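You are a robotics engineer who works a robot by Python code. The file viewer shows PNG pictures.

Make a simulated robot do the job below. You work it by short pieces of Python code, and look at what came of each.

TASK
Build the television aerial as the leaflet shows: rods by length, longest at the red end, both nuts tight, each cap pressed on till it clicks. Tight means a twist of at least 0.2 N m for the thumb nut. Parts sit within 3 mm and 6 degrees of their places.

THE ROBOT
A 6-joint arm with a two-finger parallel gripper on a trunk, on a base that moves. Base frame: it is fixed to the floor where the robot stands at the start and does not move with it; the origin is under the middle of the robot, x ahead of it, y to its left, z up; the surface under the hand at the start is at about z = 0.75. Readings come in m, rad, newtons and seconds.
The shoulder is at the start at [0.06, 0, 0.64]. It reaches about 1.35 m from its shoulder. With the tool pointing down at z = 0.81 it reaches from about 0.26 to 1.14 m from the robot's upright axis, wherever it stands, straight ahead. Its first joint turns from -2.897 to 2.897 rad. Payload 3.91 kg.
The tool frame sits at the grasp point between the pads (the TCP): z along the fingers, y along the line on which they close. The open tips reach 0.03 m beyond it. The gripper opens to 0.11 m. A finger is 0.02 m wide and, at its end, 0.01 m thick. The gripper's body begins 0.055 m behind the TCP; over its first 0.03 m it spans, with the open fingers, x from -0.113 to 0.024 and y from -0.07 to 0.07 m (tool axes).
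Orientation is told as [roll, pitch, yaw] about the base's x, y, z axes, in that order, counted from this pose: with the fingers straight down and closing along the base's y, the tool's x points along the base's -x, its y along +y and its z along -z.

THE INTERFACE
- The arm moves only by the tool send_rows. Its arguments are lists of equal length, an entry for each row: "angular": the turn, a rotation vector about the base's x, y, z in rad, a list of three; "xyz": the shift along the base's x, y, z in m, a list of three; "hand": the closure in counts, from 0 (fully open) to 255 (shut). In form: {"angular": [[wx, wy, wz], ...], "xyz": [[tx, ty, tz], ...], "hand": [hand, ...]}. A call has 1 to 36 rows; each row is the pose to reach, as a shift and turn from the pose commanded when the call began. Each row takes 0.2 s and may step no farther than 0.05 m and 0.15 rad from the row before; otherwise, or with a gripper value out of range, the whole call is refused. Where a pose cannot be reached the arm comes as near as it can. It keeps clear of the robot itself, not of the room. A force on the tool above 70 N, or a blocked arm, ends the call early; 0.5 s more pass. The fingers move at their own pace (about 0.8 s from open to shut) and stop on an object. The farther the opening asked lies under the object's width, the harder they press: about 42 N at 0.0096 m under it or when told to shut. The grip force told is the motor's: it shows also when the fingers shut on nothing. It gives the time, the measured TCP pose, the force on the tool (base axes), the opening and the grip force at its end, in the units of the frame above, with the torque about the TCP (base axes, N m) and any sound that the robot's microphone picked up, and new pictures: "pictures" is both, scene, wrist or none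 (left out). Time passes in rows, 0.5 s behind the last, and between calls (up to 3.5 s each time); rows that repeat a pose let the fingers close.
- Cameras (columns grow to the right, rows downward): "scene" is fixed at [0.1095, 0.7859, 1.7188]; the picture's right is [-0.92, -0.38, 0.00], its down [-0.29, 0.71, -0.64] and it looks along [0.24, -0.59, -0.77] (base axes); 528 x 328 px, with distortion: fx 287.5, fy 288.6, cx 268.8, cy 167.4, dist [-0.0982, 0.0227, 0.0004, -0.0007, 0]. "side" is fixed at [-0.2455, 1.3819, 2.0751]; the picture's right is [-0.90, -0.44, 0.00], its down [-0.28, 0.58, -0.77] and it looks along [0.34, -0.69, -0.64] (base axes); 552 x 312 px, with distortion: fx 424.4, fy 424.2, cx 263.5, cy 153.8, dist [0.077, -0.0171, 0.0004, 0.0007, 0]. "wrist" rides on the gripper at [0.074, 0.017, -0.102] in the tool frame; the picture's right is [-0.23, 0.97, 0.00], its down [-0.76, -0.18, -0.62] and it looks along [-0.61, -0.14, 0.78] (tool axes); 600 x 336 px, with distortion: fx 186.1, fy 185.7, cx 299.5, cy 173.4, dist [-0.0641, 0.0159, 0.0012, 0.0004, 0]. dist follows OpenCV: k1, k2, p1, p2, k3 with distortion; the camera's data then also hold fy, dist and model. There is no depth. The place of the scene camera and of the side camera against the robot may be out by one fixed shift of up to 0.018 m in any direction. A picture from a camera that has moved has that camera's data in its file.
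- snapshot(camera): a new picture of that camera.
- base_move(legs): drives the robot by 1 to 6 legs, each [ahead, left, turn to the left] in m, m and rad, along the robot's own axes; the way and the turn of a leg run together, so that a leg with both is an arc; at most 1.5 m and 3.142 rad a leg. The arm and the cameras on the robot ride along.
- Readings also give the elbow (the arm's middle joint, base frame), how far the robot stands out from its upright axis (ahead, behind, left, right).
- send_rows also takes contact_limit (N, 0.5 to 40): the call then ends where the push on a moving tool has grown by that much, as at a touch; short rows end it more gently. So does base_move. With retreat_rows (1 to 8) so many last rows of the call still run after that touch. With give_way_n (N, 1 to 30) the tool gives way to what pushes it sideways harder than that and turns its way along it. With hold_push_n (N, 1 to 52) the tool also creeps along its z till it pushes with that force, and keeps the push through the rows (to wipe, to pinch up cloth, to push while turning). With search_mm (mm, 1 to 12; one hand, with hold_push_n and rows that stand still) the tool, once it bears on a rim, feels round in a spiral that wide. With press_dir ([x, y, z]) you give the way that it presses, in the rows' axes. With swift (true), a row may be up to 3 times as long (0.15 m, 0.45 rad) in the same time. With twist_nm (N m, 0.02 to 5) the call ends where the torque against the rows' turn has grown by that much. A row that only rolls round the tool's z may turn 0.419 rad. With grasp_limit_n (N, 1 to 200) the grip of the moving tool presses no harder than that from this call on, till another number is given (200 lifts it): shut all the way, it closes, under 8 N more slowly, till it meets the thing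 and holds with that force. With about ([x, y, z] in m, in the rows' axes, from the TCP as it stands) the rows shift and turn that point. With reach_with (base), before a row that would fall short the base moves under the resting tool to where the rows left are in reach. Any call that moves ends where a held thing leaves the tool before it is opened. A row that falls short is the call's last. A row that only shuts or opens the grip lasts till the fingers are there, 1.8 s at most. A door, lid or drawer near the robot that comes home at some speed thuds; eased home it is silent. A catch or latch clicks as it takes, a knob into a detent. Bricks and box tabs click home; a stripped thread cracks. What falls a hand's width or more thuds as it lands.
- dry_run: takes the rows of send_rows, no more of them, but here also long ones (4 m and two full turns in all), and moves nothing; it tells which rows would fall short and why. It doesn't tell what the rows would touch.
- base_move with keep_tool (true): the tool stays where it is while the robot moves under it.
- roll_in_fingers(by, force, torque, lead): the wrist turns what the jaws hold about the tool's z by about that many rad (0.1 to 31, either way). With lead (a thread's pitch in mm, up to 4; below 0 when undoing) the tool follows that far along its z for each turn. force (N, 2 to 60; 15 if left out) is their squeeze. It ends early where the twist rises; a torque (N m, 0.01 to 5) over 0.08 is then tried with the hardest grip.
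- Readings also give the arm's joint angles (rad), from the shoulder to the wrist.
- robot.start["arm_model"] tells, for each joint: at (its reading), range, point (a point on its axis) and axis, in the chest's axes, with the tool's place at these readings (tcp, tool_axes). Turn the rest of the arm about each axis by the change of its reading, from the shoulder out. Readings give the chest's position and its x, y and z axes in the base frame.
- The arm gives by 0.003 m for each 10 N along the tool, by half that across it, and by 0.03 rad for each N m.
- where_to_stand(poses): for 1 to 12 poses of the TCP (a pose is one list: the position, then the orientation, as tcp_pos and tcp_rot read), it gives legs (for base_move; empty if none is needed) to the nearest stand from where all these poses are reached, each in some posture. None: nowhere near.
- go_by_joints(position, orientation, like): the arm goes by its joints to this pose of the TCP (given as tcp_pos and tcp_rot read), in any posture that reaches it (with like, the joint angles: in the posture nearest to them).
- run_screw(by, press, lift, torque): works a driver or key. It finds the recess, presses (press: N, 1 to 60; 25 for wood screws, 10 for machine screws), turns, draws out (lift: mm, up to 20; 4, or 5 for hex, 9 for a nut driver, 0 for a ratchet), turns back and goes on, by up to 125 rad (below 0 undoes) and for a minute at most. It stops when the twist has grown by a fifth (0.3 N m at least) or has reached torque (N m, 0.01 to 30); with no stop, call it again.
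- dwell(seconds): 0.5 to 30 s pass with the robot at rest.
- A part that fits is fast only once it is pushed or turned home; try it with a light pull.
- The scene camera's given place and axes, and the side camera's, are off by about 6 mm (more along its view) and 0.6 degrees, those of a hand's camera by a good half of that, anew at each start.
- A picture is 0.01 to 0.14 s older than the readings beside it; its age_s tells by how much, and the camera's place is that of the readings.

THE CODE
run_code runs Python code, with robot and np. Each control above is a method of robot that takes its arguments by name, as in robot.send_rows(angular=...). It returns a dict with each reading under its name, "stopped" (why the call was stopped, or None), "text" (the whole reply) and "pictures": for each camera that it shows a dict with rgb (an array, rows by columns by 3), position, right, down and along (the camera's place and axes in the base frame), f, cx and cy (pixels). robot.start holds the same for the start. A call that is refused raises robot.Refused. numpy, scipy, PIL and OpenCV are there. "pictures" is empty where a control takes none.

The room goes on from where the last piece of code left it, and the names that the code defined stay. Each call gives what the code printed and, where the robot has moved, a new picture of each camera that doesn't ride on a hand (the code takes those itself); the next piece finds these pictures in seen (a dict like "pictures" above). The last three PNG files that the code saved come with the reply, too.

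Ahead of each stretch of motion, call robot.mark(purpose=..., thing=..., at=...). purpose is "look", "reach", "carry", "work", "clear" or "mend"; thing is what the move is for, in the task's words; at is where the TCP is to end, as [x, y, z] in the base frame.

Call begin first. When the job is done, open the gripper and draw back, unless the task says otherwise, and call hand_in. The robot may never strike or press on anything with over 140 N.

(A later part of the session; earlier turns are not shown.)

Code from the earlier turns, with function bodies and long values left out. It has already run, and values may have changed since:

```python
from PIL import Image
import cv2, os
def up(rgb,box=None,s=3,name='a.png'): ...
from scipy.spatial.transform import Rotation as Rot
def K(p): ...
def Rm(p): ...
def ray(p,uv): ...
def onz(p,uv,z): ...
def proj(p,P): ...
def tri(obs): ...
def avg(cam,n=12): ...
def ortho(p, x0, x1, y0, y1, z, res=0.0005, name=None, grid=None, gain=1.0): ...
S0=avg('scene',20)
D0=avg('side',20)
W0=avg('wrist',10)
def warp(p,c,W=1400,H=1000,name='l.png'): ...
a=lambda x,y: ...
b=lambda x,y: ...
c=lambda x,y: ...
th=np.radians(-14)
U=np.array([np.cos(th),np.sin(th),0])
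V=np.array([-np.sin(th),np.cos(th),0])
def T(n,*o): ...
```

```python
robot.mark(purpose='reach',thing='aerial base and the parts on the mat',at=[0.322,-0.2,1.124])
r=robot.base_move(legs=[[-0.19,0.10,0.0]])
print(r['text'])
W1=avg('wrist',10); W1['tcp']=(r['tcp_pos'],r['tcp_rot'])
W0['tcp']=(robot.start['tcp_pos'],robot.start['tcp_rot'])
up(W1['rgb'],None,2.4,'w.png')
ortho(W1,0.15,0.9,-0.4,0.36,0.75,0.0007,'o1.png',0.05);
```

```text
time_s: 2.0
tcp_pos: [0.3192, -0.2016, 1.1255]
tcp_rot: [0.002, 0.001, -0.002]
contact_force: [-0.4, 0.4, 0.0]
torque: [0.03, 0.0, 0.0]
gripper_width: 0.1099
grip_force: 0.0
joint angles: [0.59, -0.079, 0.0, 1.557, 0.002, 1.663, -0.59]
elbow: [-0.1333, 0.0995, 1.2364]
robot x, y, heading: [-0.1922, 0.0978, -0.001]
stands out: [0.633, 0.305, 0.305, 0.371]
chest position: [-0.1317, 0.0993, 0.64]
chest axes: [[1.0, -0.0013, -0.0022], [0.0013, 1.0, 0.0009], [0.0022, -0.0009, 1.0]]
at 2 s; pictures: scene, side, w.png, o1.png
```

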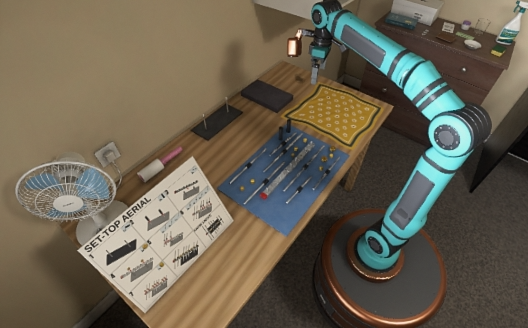

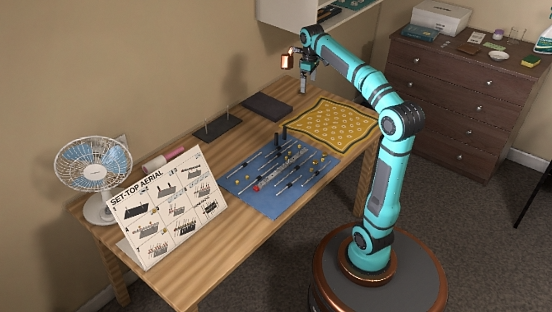

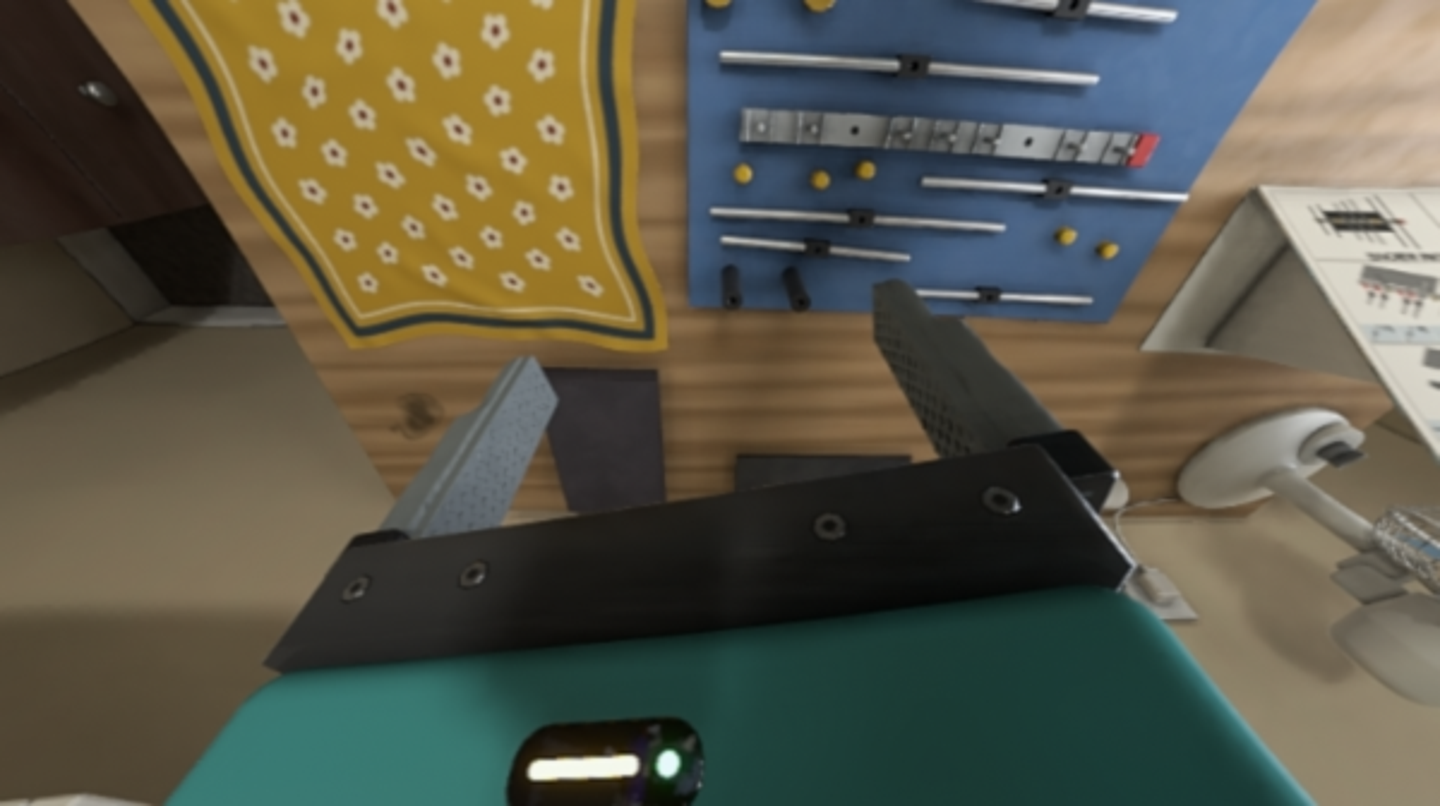

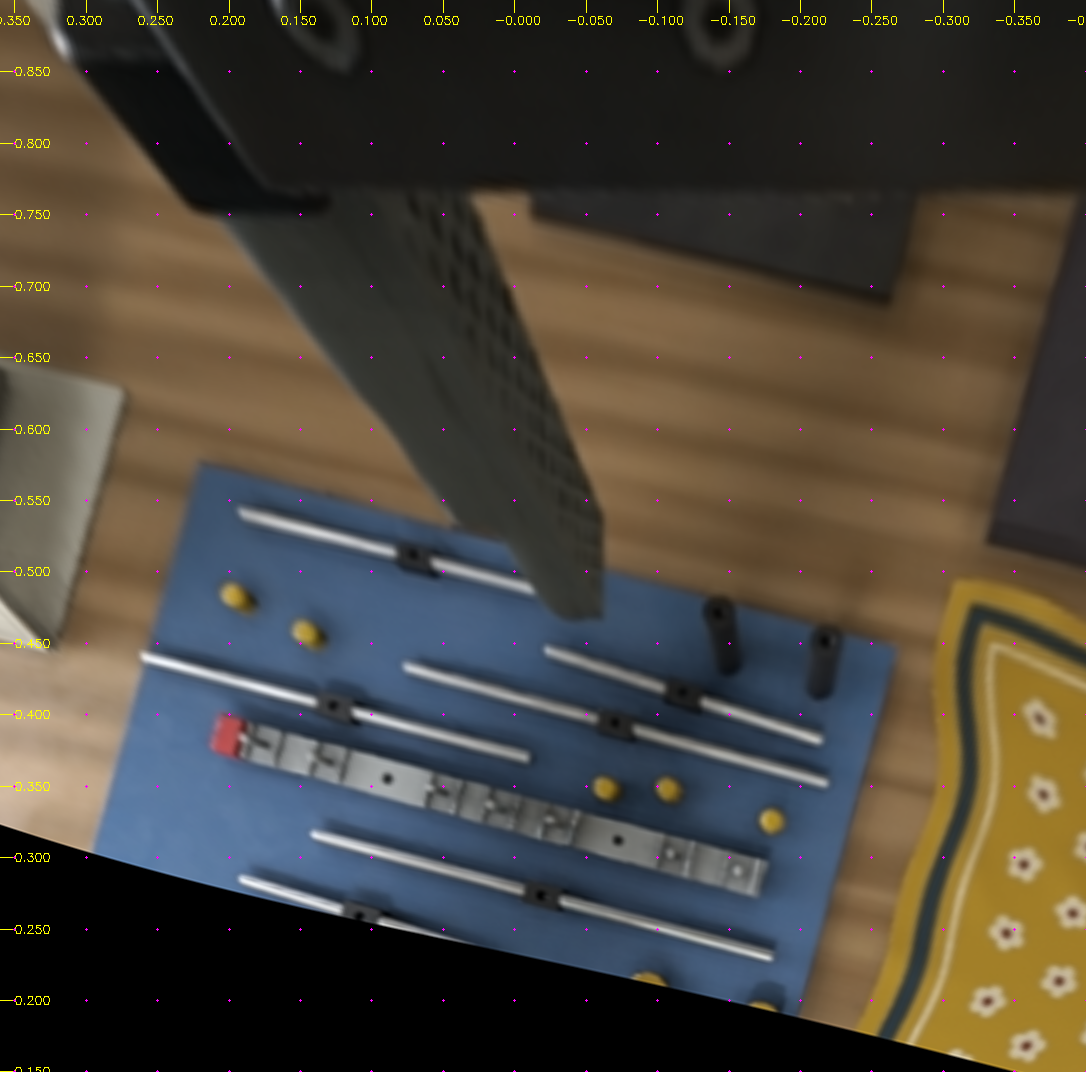

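```python
R0=np.diag([-1.,1,-1])
def Rt(rpy): return Rot.from_euler('xyz',rpy).as_matrix()@R0
def rpy(R): return Rot.from_matrix(R@R0).as_euler('xyz')
for p in (W0,W1):
    R=Rt(p['tcp'][1]); print(R.T@(p['position']-np.array(p['tcp'][0])), '\n',Rm(p)@R)
up(W1['rgb'],(285,0,505,140),6.5,'a.png')
up(W0['rgb'],(285,0,585,190),5,'b.png')
up(W1['rgb'],(160,90,500,260),4.4,'c.png')
```

```text
[ 0.0741  0.017  -0.1018] 
 [[-0.225   0.9744 -0.0007]
 [-0.7626 -0.1766 -0.6223]
 [-0.6065 -0.1395  0.7828]]
[ 0.0749  0.0176 -0.1008] 
 [[-0.2265  0.974   0.0014]
 [-0.7623 -0.1763 -0.6228]
 [-0.6064 -0.1421  0.7824]]
at 2 s; pictures: a.png, b.png, c.png
```

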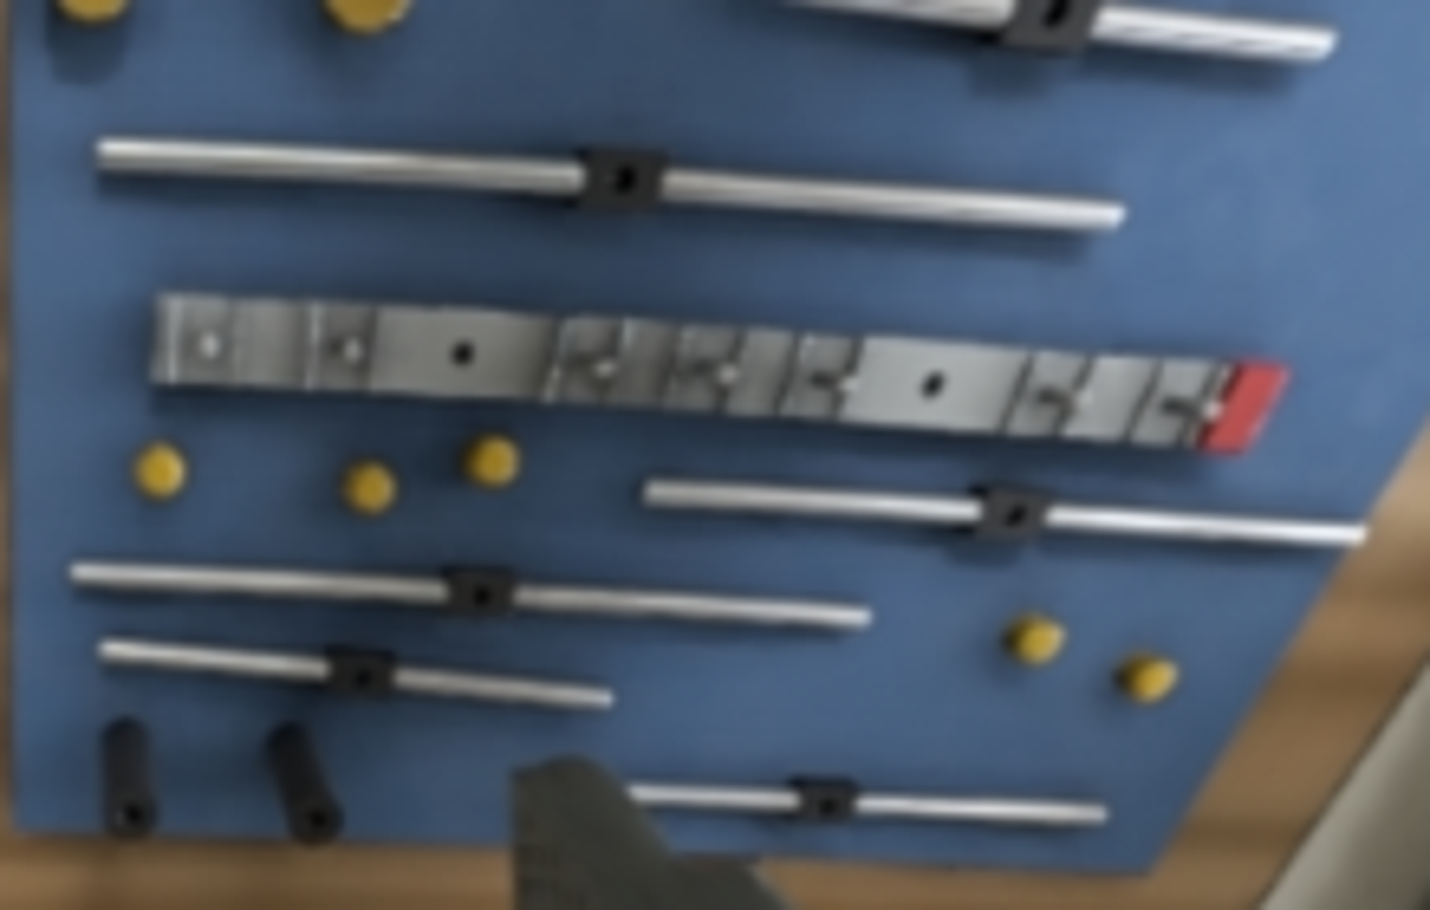

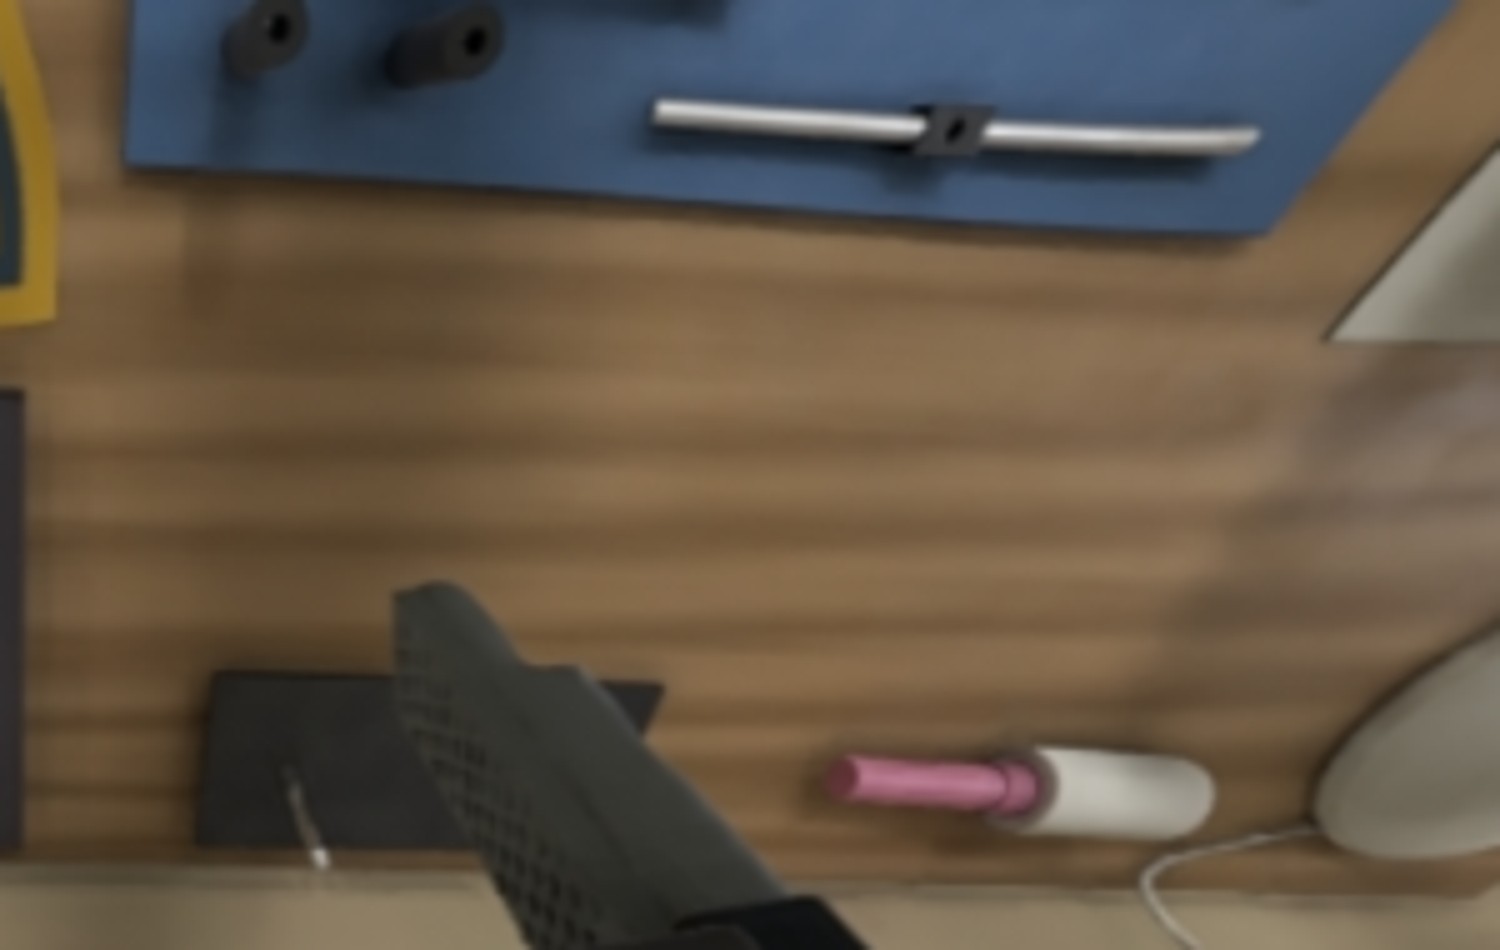

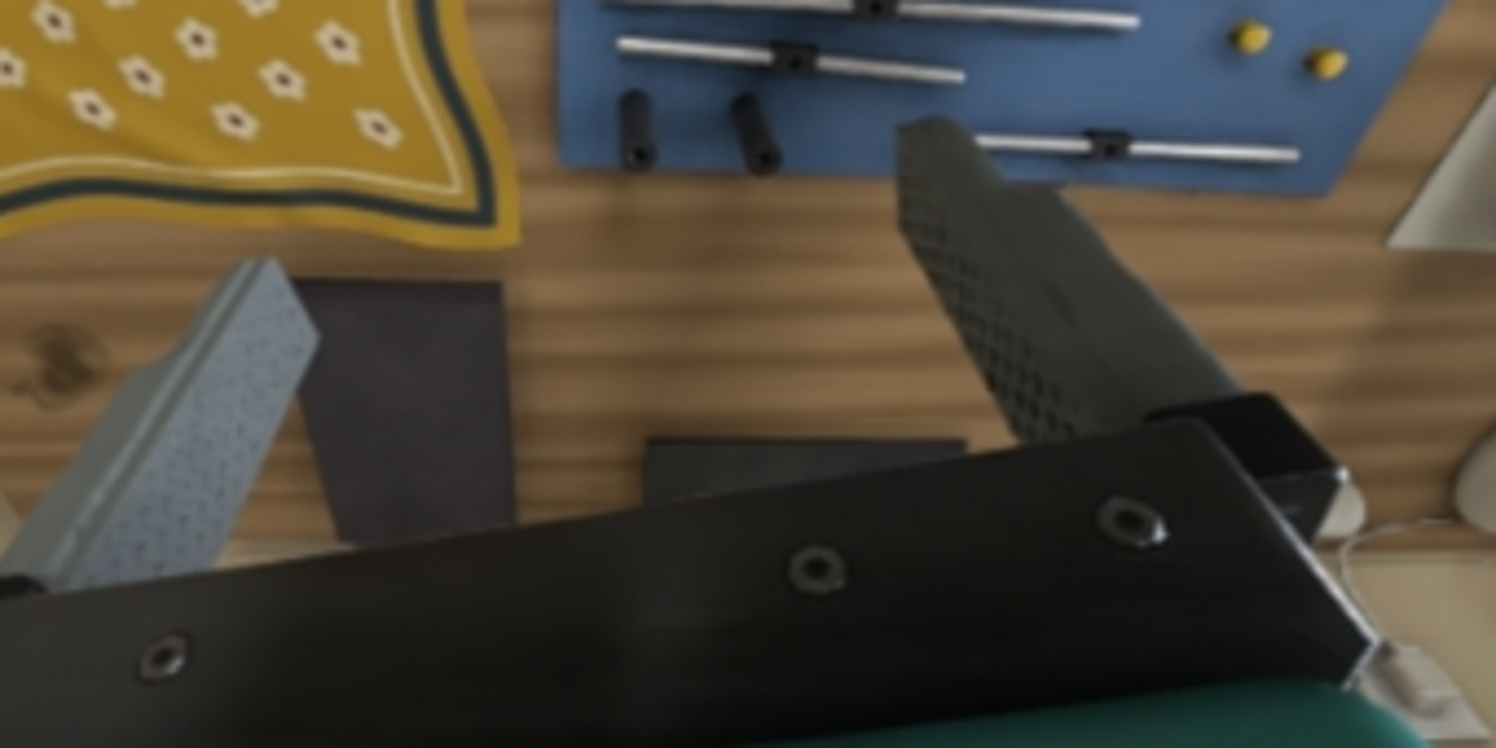

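```python
def cv_(p,box,s): return lambda x,y:(p,[(x+.5)/s-.5+box[0],(y+.5)/s-.5+box[1]])
a=cv_(W1,(285,0),6.5); b=cv_(W0,(285,0),5); c=cv_(W1,(160,90),4.4)
T('mat fr',a(16,832),b(125,166)); T('mat fl',a(1150,874),b(1268,236))
T('sl1',a(317,818),b(475,41)); T('sl2',a(133,815),b(279,25))
T('hub',a(827,805),b(955,129)); T('rodend',a(1107,815),b(1259,135))
T('plate nr',c(647,438),b(214,672)); T('plate nl',c(968,440),b(666,685))
T('leaf',c(1385,247),b(1326,341))
for n,e1,e2 in [('A',(97,151),(1125,215)),('B',(643,490),(1368,535)),('C',(70,572),(872,617)),('D',(99,650),(613,699))]:
    X1=onz(W1,a(*e1)[1],0.752)[0];X2=onz(W1,a(*e2)[1],0.752)[0]; print(n,X1,X2,np.linalg.norm(X1-X2))
X1=onz(W1,a(462,353)[1],0.756)[0];X2=onz(W1,a(932,385)[1],0.756)[0]; print('holes',X1,X2,np.linalg.norm(X1-X2))
for i in range(2):
    p=robot.snapshot(camera='wrist')['pictures']['wrist']; print(p['position'],p['right'],p['along'])
print(W1['position'])
print(robot.dry_run(angular=[[0,0,0]],xyz=[[0,0,0]],hand=[0]))
# finger tips as the nominal mount predicts them
R=Rt(W0['tcp'][1]); t=np.array(W0['tcp'][0])
for q in [[0.01,0.055,0.03],[-0.01,0.055,0.03],[0.01,0.065,0.03],[0.01,-0.055,0.03],[-0.01,-0.055,0.03],[0.01,-0.065,0.03],[0,0,0],[0,0,0.03]]:
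    uv=proj(W0,t+R@np.array(q))[0]; print(q,uv,(uv+.5-[160,90])*4.4-.5)
```

```text
mat fr [ 0.445  -0.2643  0.7586] u,v 0.4957 -0.1487 [array([0.47, 0.12]), array([-0.61, -0.2 ])]
mat fl [0.5731 0.2168 0.7574] u,v 0.5036 0.349 [array([0.54, 0.27]), array([-0.95, -0.17])]
sl1 [ 0.4346 -0.1478  0.8276] u,v 0.4574 -0.0383 [array([0.58, 0.22]), array([-0.82, -0.27])]
sl2 [ 0.4173 -0.2108  0.8304] u,v 0.4559 -0.1036 [array([0.37, 0.11]), array([-0.51, -0.17])]
hub [0.501  0.0612 0.7706] u,v 0.4713 0.1806 [array([0.5 , 0.24]), array([-0.77, -0.19])]
rodend [0.5308 0.1794 0.7701] u,v 0.4716 0.3025 [array([0.52, 0.25]), array([-0.94, -0.12])]
plate nr [ 0.684  -0.2606  0.7541] u,v 0.7267 -0.0874 [array([0.27, 0.1 ]), array([-0.33, -0.13])]
plate nl [ 0.7458 -0.0098  0.7558] u,v 0.726 0.1709 [array([0.61, 0.41]), array([-0.82, -0.43])]
leaf [0.627  0.2722 0.7532] u,v 0.5426 0.4158 [array([0.39, 0.2 ]), array([-0.67, -0.14])]
A [ 0.2301 -0.1807  0.752 ] [0.3163 0.1419 0.752 ] 0.33393531665356035
B [ 0.3688 -0.0114  0.752 ] [0.4405 0.2609 0.752 ] 0.2815468247418603
C [ 0.3513 -0.2194  0.752 ] [0.4331 0.0776 0.752 ] 0.3079975811291623
D [ 0.3817 -0.2154  0.752 ] [ 0.4449 -0.0211  0.752 ] 0.20433026393216122
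holes [ 0.3109 -0.0739  0.756 ] [0.3538 0.0853 0.756 ] 0.1648480674151977
[ 0.2444 -0.1841  1.2264] [0.2284 0.9736 0.0003] [ 0.6053 -0.1418 -0.7833]
[ 0.2444 -0.1841  1.2264] [0.2284 0.9736 0.0003] [ 0.6053 -0.1418 -0.7833]
[ 0.2444 -0.1841  1.2264]
{'stopped': None, 'text': 'every row is in reach', 'every row is in reach': '', 'pictures': {}}
[0.01, 0.055, 0.03] [368.4107 120.0793] [918.7069 134.0491]
[-0.01, 0.055, 0.03] [368.5951 143.0554] [919.5182 235.1438]
[0.01, 0.065, 0.03] [381.9948 117.3867] [978.477  122.2016]
[0.01, -0.055, 0.03] [231.9047 148.7213] [318.0807 260.0739]
[-0.01, -0.055, 0.03] [241.7352 167.5844] [361.335  343.0715]
[0.01, -0.065, 0.03] [221.0377 151.1294] [270.266  270.6693]
[0, 0, 0] [299.5546 167.7511] [615.7404 343.8047]
[0, 0, 0.03] [299.5225 145.6528] [615.5991 246.5723]
at 2 s; pictures: scene, side
```

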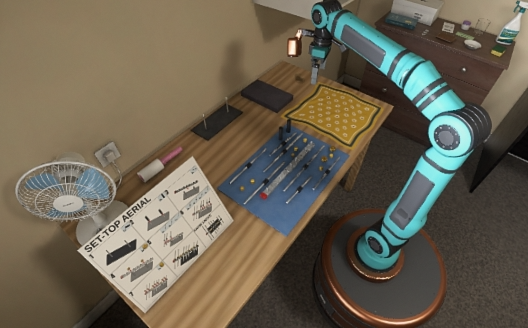

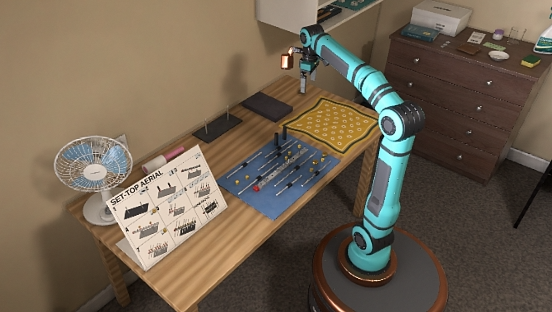

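```python
from scipy.spatial.transform import Slerp
def W(u,v,z): return u*U+v*V+np.array([0,0,z])
def uvz(X): X=np.array(X); return np.array([X@U,X@V,X[2]])
def Ry(deg): return Rt([0,0,np.radians(deg)])
def cnt(w): return int(np.clip(round(255*(1-w/0.11)),0,255))
class St: pass
st=St(); st.P=np.array(r['tcp_pos']); st.R=Rt(r['tcp_rot']); st.hand=0; st.log=[]
def plan(wps,R=None,hand=None,rf=(0,1),hf=(0,1),v=0.045,w=0.14,blend=0.05,tail=0):
    pts=[st.P.copy()]+[np.array(p,float) for p in wps]
    d=[pts[0]]
    for i in range(1,len(pts)-1):
        a_,b_,c_=pts[i-1],pts[i],pts[i+1]
        la=np.linalg.norm(b_-a_); lc=np.linalg.norm(c_-b_)
        ra=min(blend,la*0.5); rc=min(blend,lc*0.5)
        p0=b_+(a_-b_)/max(la,1e-9)*ra; p2=b_+(c_-b_)/max(lc,1e-9)*rc
        for t in np.linspace(0,1,15): d.append((1-t)**2*p0+2*t*(1-t)*b_+t*t*p2)
    d.append(pts[-1]); d=np.array(d)
    s=np.r_[0,np.cumsum(np.linalg.norm(np.diff(d,axis=0),axis=1)+1e-9)]
    f=np.linspace(0,1,401); P=np.c_[[np.interp(f*s[-1],s,d[:,k]) for k in range(3)]].T
    R=st.R if R is None else R
    rv=Rot.from_matrix(R@st.R.T).as_rotvec()
    g=np.clip((f-rf[0])/(rf[1]-rf[0]),0,1); g=0.6*g+0.4*(g*g*(3-2*g))
    cost=np.r_[0,np.cumsum(np.maximum(np.linalg.norm(np.diff(P,axis=0),axis=1)/v,np.diff(g)*np.linalg.norm(rv)/w)+1e-9)]
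    C=cost[-1]; ramp=2.0 if C>2 else max(C,0.5)
    N=max(1,int(np.ceil(C+ramp))); ramp=min(ramp,N/2)
    tt=np.linspace(0,N,2001); vel=np.clip(np.minimum(tt,N-tt)/ramp,0,1); pos=np.r_[0,np.cumsum((vel[1:]+vel[:-1])/2)]; pos/=pos[-1]
    ff=np.interp(np.interp(np.arange(1,N+1),tt,pos)*C,cost,f)
    hand=st.hand if hand is None else hand
    xyz=[[float(np.interp(q,f,P[:,k])-st.P[k]) for k in range(3)] for q in ff]
    ang=[(rv*np.interp(q,f,g)).tolist() for q in ff]
    hs=[int(round(st.hand+(hand-st.hand)*np.clip((q-hf[0])/(hf[1]-hf[0]),0,1))) for q in ff]
    for i in range(tail): xyz.append(xyz[-1]); ang.append(ang[-1]); hs.append(hs[-1])
    return dict(angular=ang,xyz=xyz,hand=hs)
def show(r):
    P=np.array(r['tcp_pos'])
    print('t',r['time_s'],'stop',r['stopped'],'| uvz',uvz(P),'rpy',r['tcp_rot'],'| read-cmd mm',np.round((uvz(P)-uvz(st.P))*1e3,1),'| F',r['contact_force'],'T',r['torque'],'w',r['gripper_width'],'g',r['grip_force'])
    std=('time_s','tcp_pos','tcp_rot','contact_force','torque','gripper_width','grip_force','joint angles','elbow','robot x','stands out','chest')
    for l in r['text'].split('\n'):
        if not l.startswith(std): print('   >>',l)
def send(rows,resync=False,**kw):
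    r=robot.send_rows(**rows,**kw)
    st.P=st.P+np.array(rows['xyz'][-1]); st.R=Rot.from_rotvec(rows['angular'][-1]).as_matrix()@st.R; st.hand=rows['hand'][-1]
    st.r=r; show(r)
    if r['stopped'] or resync: st.P=np.array(r['tcp_pos']); st.R=Rt(r['tcp_rot'])
    st.log.append((st.P.copy(),st.R.copy(),r))
    return r
def go(wps,R=None,hand=None,kw={},**k): return send(plan(wps,R,hand,**k),**kw)
views={}
def look(name,n=6,s=2.4):
    p=avg('wrist',n); p['tcp']=(st.r['tcp_pos'],st.r['tcp_rot']); p['cmd']=(st.P.copy(),st.R.copy()); p['w']=st.r['gripper_width']; views[name]=p
    up(p['rgb'],None,s,'w.png'); return p
views['W0']=W0; views['W1']=W1
rows=plan([W(0.55,-0.05,1.07),W(0.70,-0.035,0.985)],Ry(76),cnt(0.04),rf=(0,0.9))
print(len(rows['hand']),robot.dry_run(**rows)['text'])
robot.mark(purpose='reach',thing='aerial base, by its right stud',at=W(0.79,-0.035,0.81).tolist())
r=send(rows); p=look('W2')
```

```text
13 every row is in reach
t 6.1 stop None | uvz [ 0.6986 -0.0348  0.9852] rpy [0.005, -0.001, 1.332] | read-cmd mm [-1.4  0.2  0.2] | F [0.8, 0.5, 0.1] T [-0.01, -0.01, 0.01] w 0.0397 g 0.0
   >> joints allow a turn about the tool's z of: [4.538, -1.222]
at 6 s; pictures: scene, side, w.png
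```

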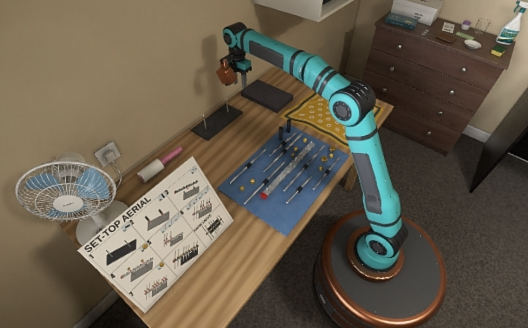

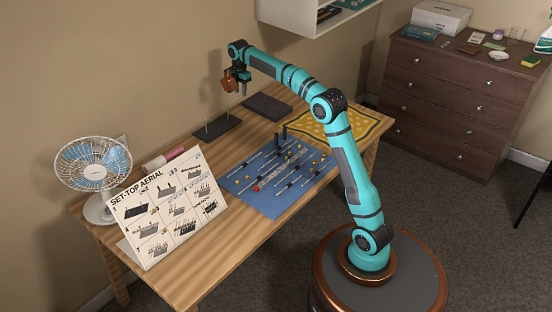

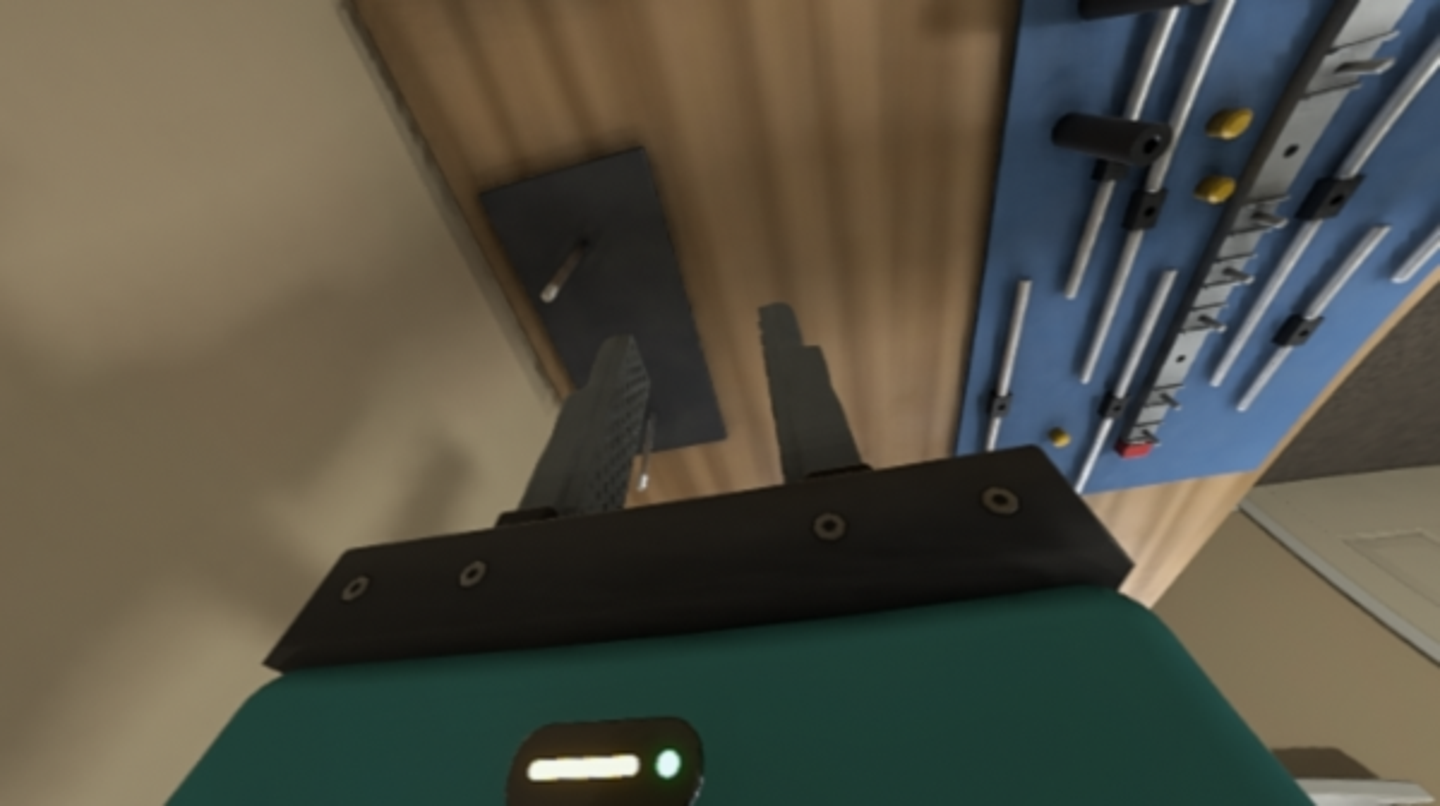

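```python
def zoom(p,box,s=8,name='a.png',gain=1.0,gamma=1.0,pts=None,step=10):
    x0,y0,x1,y1=box
    src=p['f32'][y0:y1,x0:x1]
    im=cv2.resize(src,None,fx=s,fy=s,interpolation=cv2.INTER_CUBIC)
    im=(np.clip(im*gain/255,0,1)**gamma*255).astype(np.uint8).copy()
    for x in range((x0+step-1)//step*step,x1,step):
        c_=int((x-x0+.5)*s); cv2.line(im,(c_,0),(c_,8),(255,255,0),1); cv2.putText(im,str(x),(c_-12,20),0,0.4,(255,255,0),1)
    for y in range((y0+step-1)//step*step,y1,step):
        c_=int((y-y0+.5)*s); cv2.line(im,(0,c_),(8,c_),(255,255,0),1); cv2.putText(im,str(y),(10,c_+4),0,0.4,(255,255,0),1)
    if pts is not None:
        for q in np.array(pts).reshape(-1,2):
            cv2.circle(im,(int(((q[0]-x0+.5)*s-.5)*16),int(((q[1]-y0+.5)*s-.5)*16)),24,(255,0,255),-1,cv2.LINE_AA,4)
    if name: Image.fromarray(im).save(name)
    return im
W2=views['W2']
zoom(W2,(180,50,350,220),7,'a.png',1.3,0.7)
zoom(W2,(400,0,600,210),6,'b.png',1.2,0.7)
R=Rt(W2['tcp'][1]); print(R.T@(W2['position']-np.array(W2['tcp'][0])), '\n',Rm(W2)@R)
```

```text
[ 0.0752  0.0178 -0.1031] 
 [[-0.2318  0.9728  0.0029]
 [-0.761  -0.1795 -0.6235]
 [-0.606  -0.1467  0.7818]]
at 6 s; pictures: a.png, b.png
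```

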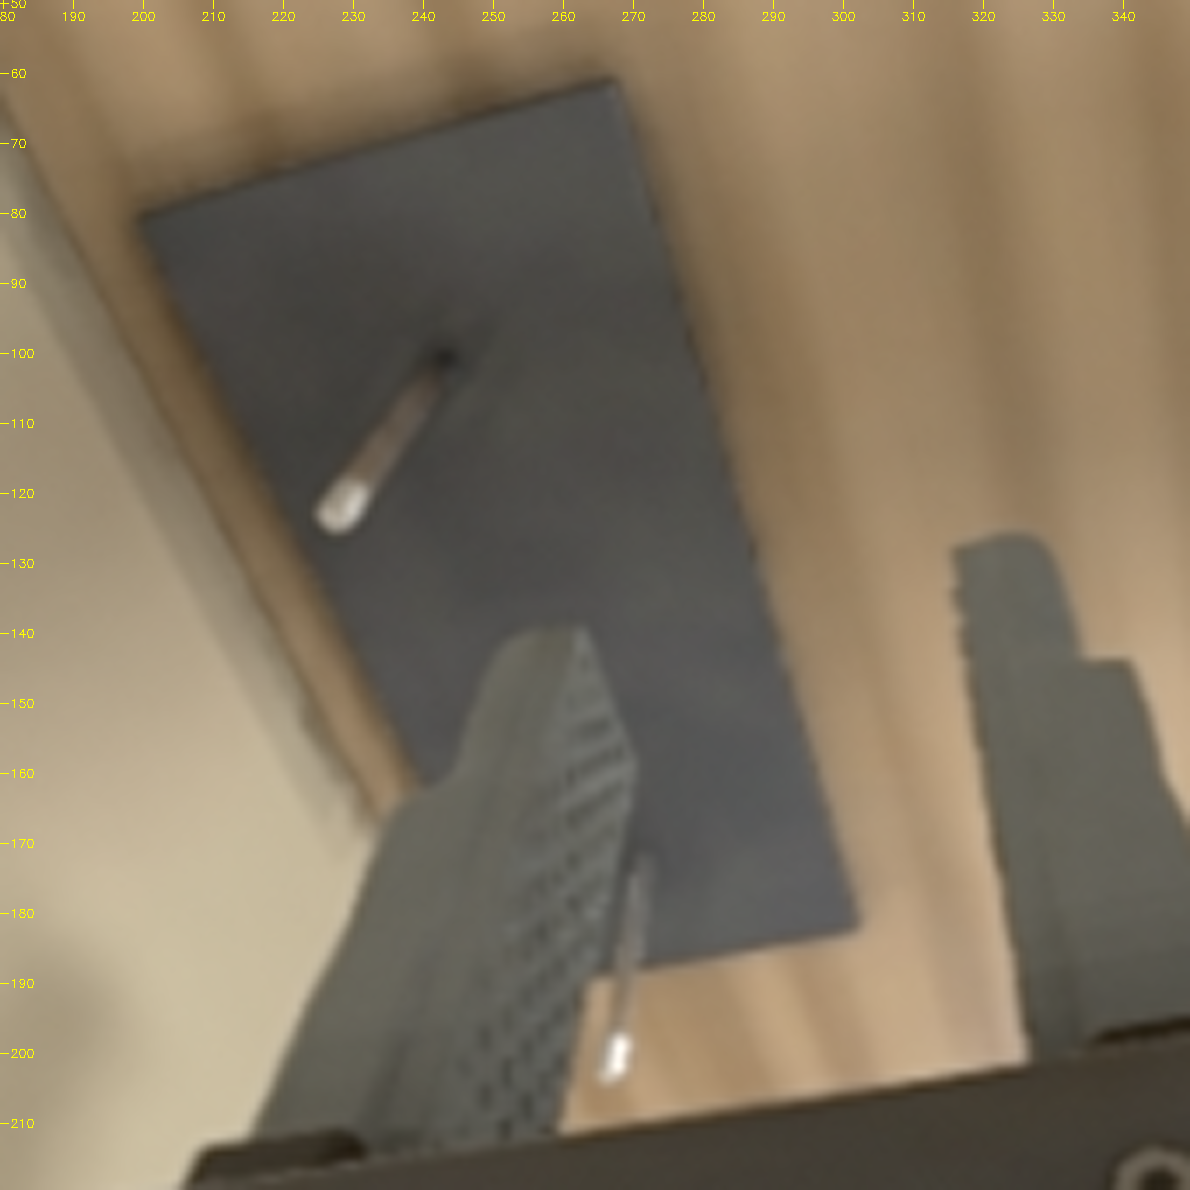

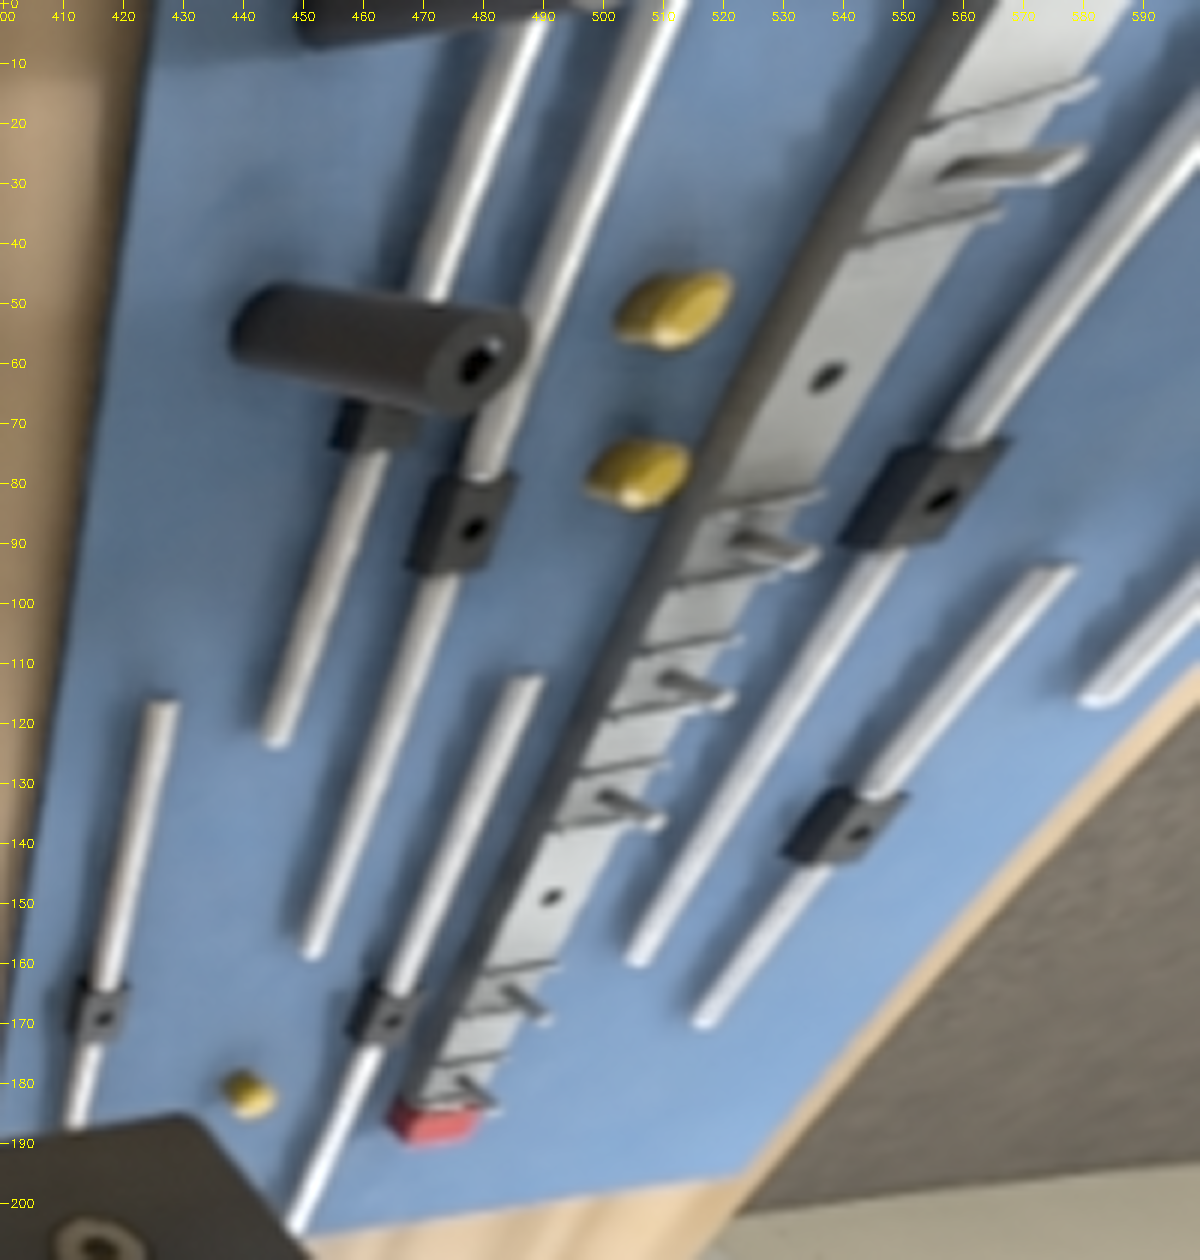

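```python
from scipy.optimize import least_squares
Rn=Rt(W0['tcp'][1]); MT=Rn.T@(W0['position']-np.array(W0['tcp'][0])); MR=Rm(W0)@Rn   # nominal mount
def camtcp(p):
    R=MR.T@Rm(p); R=R.T.T
    Rtool=(MR.T@Rm(p)).T
    return p['position']-Rtool@MT,Rtool
for k,p in views.items():
    t,R=camtcp(p); print(k,t,rpy(R),p['tcp'], (p['cmd'][0],rpy(p['cmd'][1])) if 'cmd' in p else '')
def blob(p,uv,rad=2.5,dark=True,it=4):
    g=p['f32'].mean(2); g=g if not dark else -g
    S=8; x,y=uv
    for i in range(it):
        xs=np.arange(-rad*S,rad*S+1)/S; X,Y=np.meshgrid(xs,xs); m=X*X+Y*Y<=rad*rad
        v=cv2.remap(g,(X+x).astype(np.float32),(Y+y).astype(np.float32),cv2.INTER_CUBIC)
        ring=v[m&(X*X+Y*Y>(rad*0.8)**2)]; th=(np.percentile(ring,60)+v[m].max())/2
        w_=np.clip(v-th,0,None)*m
        x+=(w_*X).sum()/w_.sum(); y+=(w_*Y).sum()/w_.sum()
    return np.array([x,y])
obs={}
def add(n,v,uv,sig=0.35): obs.setdefault(n,{})[v]=(np.array(uv,float),sig)
def addb(n,v,uv,rad=2.5,**k):
    q=blob(views[v],uv,rad,**k); print(n,v,q,q-np.array(uv)); add(n,v,q,0.25)
a=cv_(W1,(285,0),6.5); b=cv_(W0,(285,0),5); c=cv_(W1,(160,90),4.4); d=cv_(W2,(180,50),7); e=cv_(W2,(400,0),6)
for n,o in dict(sl1=a(317,818),sl2=a(133,815),hubE=a(827,805),hubA=a(626,178),hubB=a(1015,514),hubC=a(482,596),hubD=a(362,677),hR=a(462,353),hL=a(932,385)).items(): addb(n,'W1',o[1],2.0)
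for n,o in dict(sl1=b(475,41),sl2=b(279,25),hubE=b(955,129)).items(): addb(n,'W0',o[1],3)
for n,o in dict(sl1=e(478,366),hubA=e(940,499),hubC=e(473,529),hR=e(827,378)).items(): addb(n,'W2',o[1],3.5)
for n,o in dict(hubE=e(104,1018),hubB=e(393,1020),hL=e(552,897),hubG=e(860,832)).items(): addb(n,'W2',o[1],2.0)
add('hubG','W1',a(1056,10)[1],0.8)
add('matfr','W1',a(16,832)[1],.5);add('matfr','W0',b(125,166)[1],.5)
add('matfl','W1',a(1150,874)[1],.5);add('matfl','W0',b(1268,236)[1],.5)
add('p_nr','W1',c(647,438)[1],.5);add('p_nr','W0',b(214,672)[1],.5);add('p_nr','W2',d(616,76)[1],.5)
add('p_nl','W1',c(968,440)[1],.5);add('p_nl','W0',b(666,685)[1],.5);add('p_nl','W2',d(862,930)[1],.5)
add('p_fr','W0',b(194,847)[1],.6);add('p_fr','W2',d(134,214)[1],.5)
add('sR','W0',b(321,859)[1],.5);add('sR','W2',d(336,514)[1],.5)
add('sRb','W0',b(281,750)[1],1.5);add('sRb','W2',d(442,358)[1],.5)
fing=[] # (width, side, xsign, uv)
fing+= [(0.1099,1,1,c(897,127)[1]),(0.1099,1,-1,c(898,226)[1]),(0.1099,-1,1,c(272,258)[1]),(0.1099,-1,-1,c(319,337)[1])]
fing+= [(0.0397,1,1,d(950,547)[1]),(0.0397,-1,1,d(585,625)[1]),(0.0397,-1,-1,d(638,765)[1])]
cal=dict(dt=np.zeros(3),dr=np.zeros(3),tip=np.array([0.01,0.03,0.0]))
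def mkcam(p,t,R,dt=None,dr=None):
    dt=cal['dt'] if dt is None else dt; dr=cal['dr'] if dr is None else dr
    q=dict(p); M=Rot.from_rotvec(dr).as_matrix()@MR@R.T
    q['position']=t+R@(MT+dt); q['right'],q['down'],q['along']=M; return q
def prior(p): return camtcp(p)
def bundle(sp=0.0006,sr=0.002,verbose=True,extra=None):
    names=[n for n in obs if len(obs[n])>=2]; vs=sorted({v for n in names for v in obs[n]},key=list(views).index)
    pri={v:prior(views[v]) for v in vs}
    X0=[tri([(mkcam(views[v],*pri[v]),o[0]) for v,o in obs[n].items()])[0] for n in names]
    x0=np.r_[cal['dt'],cal['dr'],cal['tip'],np.zeros(6*len(vs)),np.ravel(X0)]
    def unpack(x):
        cams={};poses={}
        for i,v in enumerate(vs):
            z=x[9+6*i:15+6*i]; poses[v]=(pri[v][0]+z[:3],Rot.from_rotvec(z[3:]).as_matrix()@pri[v][1]); cams[v]=mkcam(views[v],*poses[v],x[:3],x[3:6])
        return cams,poses,dict(zip(names,x[9+6*len(vs):].reshape(-1,3)))
    def res(x):
        cams,poses,X=unpack(x); out=[x[:3]/0.005,x[3:6]/0.008,(x[6:9]-[0.01,0.03,0])/[0.0005,0.0005,0.0005]]
        z=x[9:9+6*len(vs)].reshape(-1,6); out.append((z/np.r_[[sp]*3,[sr]*3]).ravel())
        for v in vs:
            ns=[n for n in names if v in obs[n]]
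            out.append(((proj(cams[v],[X[n] for n in ns])-[obs[n][v][0] for n in ns])/np.array([obs[n][v][1] for n in ns])[:,None]).ravel())
        c0=mkcam(W0,np.zeros(3),np.eye(3),x[:3],x[3:6])
        out.append(((proj(c0,[[xs*x[6],sd*(w_/2+x[8]),x[7]] for w_,sd,xs,uv in fing])-[f[3] for f in fing])/0.7).ravel())
        if extra: out.append(np.ravel(extra(X)))
        return np.concatenate(out)
    s=least_squares(res,x0,x_scale=0.001)
    cal.update(dt=s.x[:3],dr=s.x[3:6],tip=s.x[6:9]); cams,poses,X=unpack(s.x)
    sd=np.sqrt(np.diag(np.linalg.inv(s.jac.T@s.jac)))
    for v in vs: views[v]['cam']=cams[v]; views[v]['pose']=poses[v]
    print('cost',2*s.cost,'n',len(s.fun)-len(s.x),cal,'sd',sd[:6])
    if verbose:
        for i,v in enumerate(vs): print(v,s.x[9+6*i:15+6*i]*1e3)
        for i,n in enumerate(names): print(n,uvz(X[n]),{v:np.round(proj(cams[v],X[n])[0]-o[0],1).tolist() for v,o in obs[n].items()})
        c0=mkcam(W0,np.zeros(3),np.eye(3)); x=s.x
        print((proj(c0,[[xs*x[6],sd*(w_/2+x[8]),x[7]] for w_,sd,xs,uv in fing])-[f[3] for f in fing]).round(1).tolist())
    return X
X=bundle()
```

```text
W0 [ 0.5121 -0.3006  1.1238] [ 0.002 -0.001  0.   ] ([0.5121, -0.3006, 1.1238], [0.002, -0.001, 0.0]) 
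W1 [ 0.3184 -0.2014  1.1245] [-0.0002  0.0008 -0.0035] ([0.3192, -0.2016, 1.1255], [0.002, 0.001, -0.002]) 
W2 [ 0.6692 -0.204   0.9866] [ 0.0012 -0.0016  1.3251] ([0.6694, -0.2028, 0.9852], [0.005, -0.001, 1.332]) (array([ 0.6707, -0.2033,  0.985 ]), array([0.    , 0.    , 1.3265]))
sl1 W1 [333.4285 125.5564] [0.0824 0.1333]
sl2 W1 [305.1321 124.7644] [ 0.0937 -0.1971]
hubE W1 [411.8944 123.611 ] [0.0867 0.188 ]
hubA W1 [380.8591  27.1045] [-0.0255  0.143 ]
hubB W1 [440.8544  78.9014] [0.1236 0.2475]
hubC W1 [358.6462  91.2269] [-0.0846 -0.0423]
hubD W1 [340.3204 103.8671] [0.0512 0.1363]
hR W1 [355.7299  53.9831] [0.076  0.0985]
hL W1 [428.0564  58.762 ] [ 0.0949 -0.0457]
sl1 W0 [379.516    7.8768] [-0.084   0.0768]
sl2 W0 [340.4537   5.2545] [0.0537 0.6545]
hubE W0 [475.6393  25.562 ] [0.0393 0.162 ]
sl1 W2 [478.7459  60.503 ] [-0.5041 -0.0804]
hubA W2 [556.5176  82.8789] [0.2676 0.1289]
hubC W2 [478.5005  87.7508] [0.0838 0.0008]
hR W2 [537.4268  62.3747] [ 0.0102 -0.2087]
hubE W2 [416.8892 169.3424] [-0.0275  0.0924]
hubB W2 [465.0441 169.8284] [-0.0392  0.2451]
hL W2 [491.5419 149.0801] [-0.0414 -0.0032]
hubG W2 [542.8693 138.4453] [-0.0474  0.1953]
cost 10.536193770707234 n 38 {'dt': array([-0.0037,  0.0041,  0.0044]), 'dr': array([ 0.0067, -0.0086,  0.0019]), 'tip': array([0.0096, 0.03  , 0.0004])} sd [0.0008 0.0006 0.0011 0.0036 0.003  0.0031]
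W0 [-0.0488 -0.0328 -0.0011 -0.5764  0.0412 -1.2001]
W1 [ 0.1108  0.1221  0.1611  0.9134 -0.5891  0.328 ]
W2 [-0.062  -0.0893 -0.16   -0.2056 -0.1736  1.3466]
sl1 [ 0.4623 -0.0307  0.8253] {'W1': [-0.0, 0.1], 'W0': [0.0, -0.1], 'W2': [-0.0, -0.0]}
sl2 [ 0.4617 -0.0954  0.8247] {'W1': [-0.0, -0.0], 'W0': [0.0, 0.0]}
hubE [0.4755 0.1901 0.7675] {'W1': [0.0, -0.1], 'W0': [-0.0, 0.1], 'W2': [0.1, 0.0]}
hubA [0.2749 0.0491 0.7676] {'W1': [-0.0, -0.0], 'W2': [0.0, 0.0]}
hubB [0.3638 0.2164 0.7677] {'W1': [-0.0, -0.0], 'W2': [-0.0, 0.0]}
hubC [0.3995 0.0299 0.7675] {'W1': [-0.0, -0.0], 'W2': [0.0, 0.0]}
hR [0.3236 0.0083 0.7678] {'W1': [0.1, 0.0], 'W2': [-0.0, -0.1]}
hL [0.3252 0.1684 0.7677] {'W1': [0.0, 0.0], 'W2': [-0.0, -0.0]}
hubG [0.2307 0.1633 0.7678] {'W2': [-0.0, -0.0], 'W1': [0.1, 0.1]}
matfr [ 0.5016 -0.1402  0.7556] {'W1': [0.1, 0.0], 'W0': [-0.0, -0.0]}
matfl [0.5066 0.3592 0.7553] {'W1': [0.0, 0.0], 'W0': [-0.0, -0.0]}
p_nr [ 0.7327 -0.0776  0.7519] {'W1': [-0.2, -0.1], 'W0': [0.0, 0.1], 'W2': [0.0, 0.0]}
p_nl [0.7319 0.1831 0.7531] {'W1': [0.4, 0.2], 'W0': [-0.2, 0.0], 'W2': [0.1, -0.1]}
p_fr [ 0.8491 -0.0781  0.7603] {'W0': [-0.1, 0.0], 'W2': [0.0, 0.0]}
sR [ 0.8004 -0.0224  0.8326] {'W0': [-0.0, -0.0], 'W2': [0.0, 0.0]}
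sRb [ 0.8135 -0.0155  0.7002] {'W0': [0.6, -0.0], 'W2': [-0.0, -0.0]}
[[-0.2, -0.2], [-0.0, 0.2], [0.2, -0.4], [-0.1, 0.3], [-0.1, 0.2], [-0.0, -0.0], [0.1, 0.0]]
at 6 s; pictures: none, as the robot has not moved
```

```python
del obs['sRb']
C2=views['W2']['cam']; C0=views['W0']['cam']
for z in (0.752,0.756):
    print(z,[uvz(onz(C2,d(*q)[1],z)[0]) for q in [(616,76),(862,930),(134,214),(442,358),(643,858)]])
for z in (0.83,0.84,0.85,0.86):
    print(z,[uvz(onz(C2,d(*q)[1],z)[0]) for q in [(336,514),(613,1070)]],uvz(onz(C0,b(321,859)[1],z)[0]))
print('edge',uvz(onz(C2,d(130,340)[1],0.75)[0]),uvz(onz(C2,d(370,820)[1],0.75)[0]))
print(uvz(C2['position']))
```

```text
0.752 [array([ 0.7327, -0.0777,  0.752 ]), array([0.7323, 0.1843, 0.752 ]), array([ 0.8535, -0.0774,  0.752 ]), array([ 0.7951, -0.0278,  0.752 ]), array([0.7953, 0.1375, 0.752 ])]
0.756 [array([ 0.732, -0.078,  0.756]), array([0.7316, 0.1808, 0.756 ]), array([ 0.8514, -0.0778,  0.756 ]), array([ 0.7937, -0.0287,  0.756 ]), array([0.7939, 0.1346, 0.756 ])]
0.83 [array([ 0.8017, -0.0216,  0.83  ]), array([0.8003, 0.1526, 0.83  ])] [ 0.8025 -0.0213  0.83  ]
0.84 [array([ 0.7968, -0.0249,  0.84  ]), array([0.7955, 0.1424, 0.84  ])] [ 0.7946 -0.025   0.84  ]
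0.85 [array([ 0.7919, -0.0283,  0.85  ]), array([0.7907, 0.1322, 0.85  ])] [ 0.7868 -0.0286  0.85  ]
0.86 [array([ 0.787 , -0.0316,  0.86  ]), array([0.7858, 0.122 , 0.86  ])] [ 0.779  -0.0323  0.86  ]
edge [ 0.8713 -0.0506  0.75  ] [0.877  0.1042 0.75  ]
[ 0.6776 -0.1066  1.0837]
at 6 s; pictures: none, as the robot has not moved
```

```python
def now(name,n=6,s=2.4):
    p=look(name,n,s); p['pose']=camtcp(p); p['cam']=mkcam(p,*p['pose'])
    print(name,'settled uvz',uvz(p['pose'][0]),'rpy',rpy(p['pose'][1]),'-cmd mm',np.round((uvz(p['pose'][0])-uvz(st.P))*1e3,1),'rot mrad',np.round(Rot.from_matrix(p['pose'][1]@st.R.T).as_rotvec()*1e3,1))
    return p
r=go([W(0.793,-0.028,0.93),W(0.793,-0.028,0.81)],Ry(76),cnt(0.03),blend=0.04,v=0.035)
p=now('W3')
zoom(p,(200,60,400,230),6,'a.png',1.3,0.7,pts=proj(p['cam'],[W(0.792,-0.028,0.755),W(0.792,-0.028,0.849),W(0.792,0.132,0.755)]));
```

```text
t 8.5 stop None | uvz [ 0.7898 -0.0279  0.8107] rpy [0.005, -0.001, 1.327] | read-cmd mm [-3.2  0.1  0.7] | F [0.1, -0.2, 0.3] T [-0.01, 0.03, 0.0] w 0.0307 g 0.0
   >> joints allow a turn about the tool's z of: [4.538, -1.222]
W3 settled uvz [ 0.7892 -0.0266  0.8091] rpy [ 0.0015 -0.0012  1.3277] -cmd mm [-3.8  1.4 -0.9] rot mrad [1.6 1.1 1.3]
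at 9 s; pictures: scene, side, w.png, a.png
```

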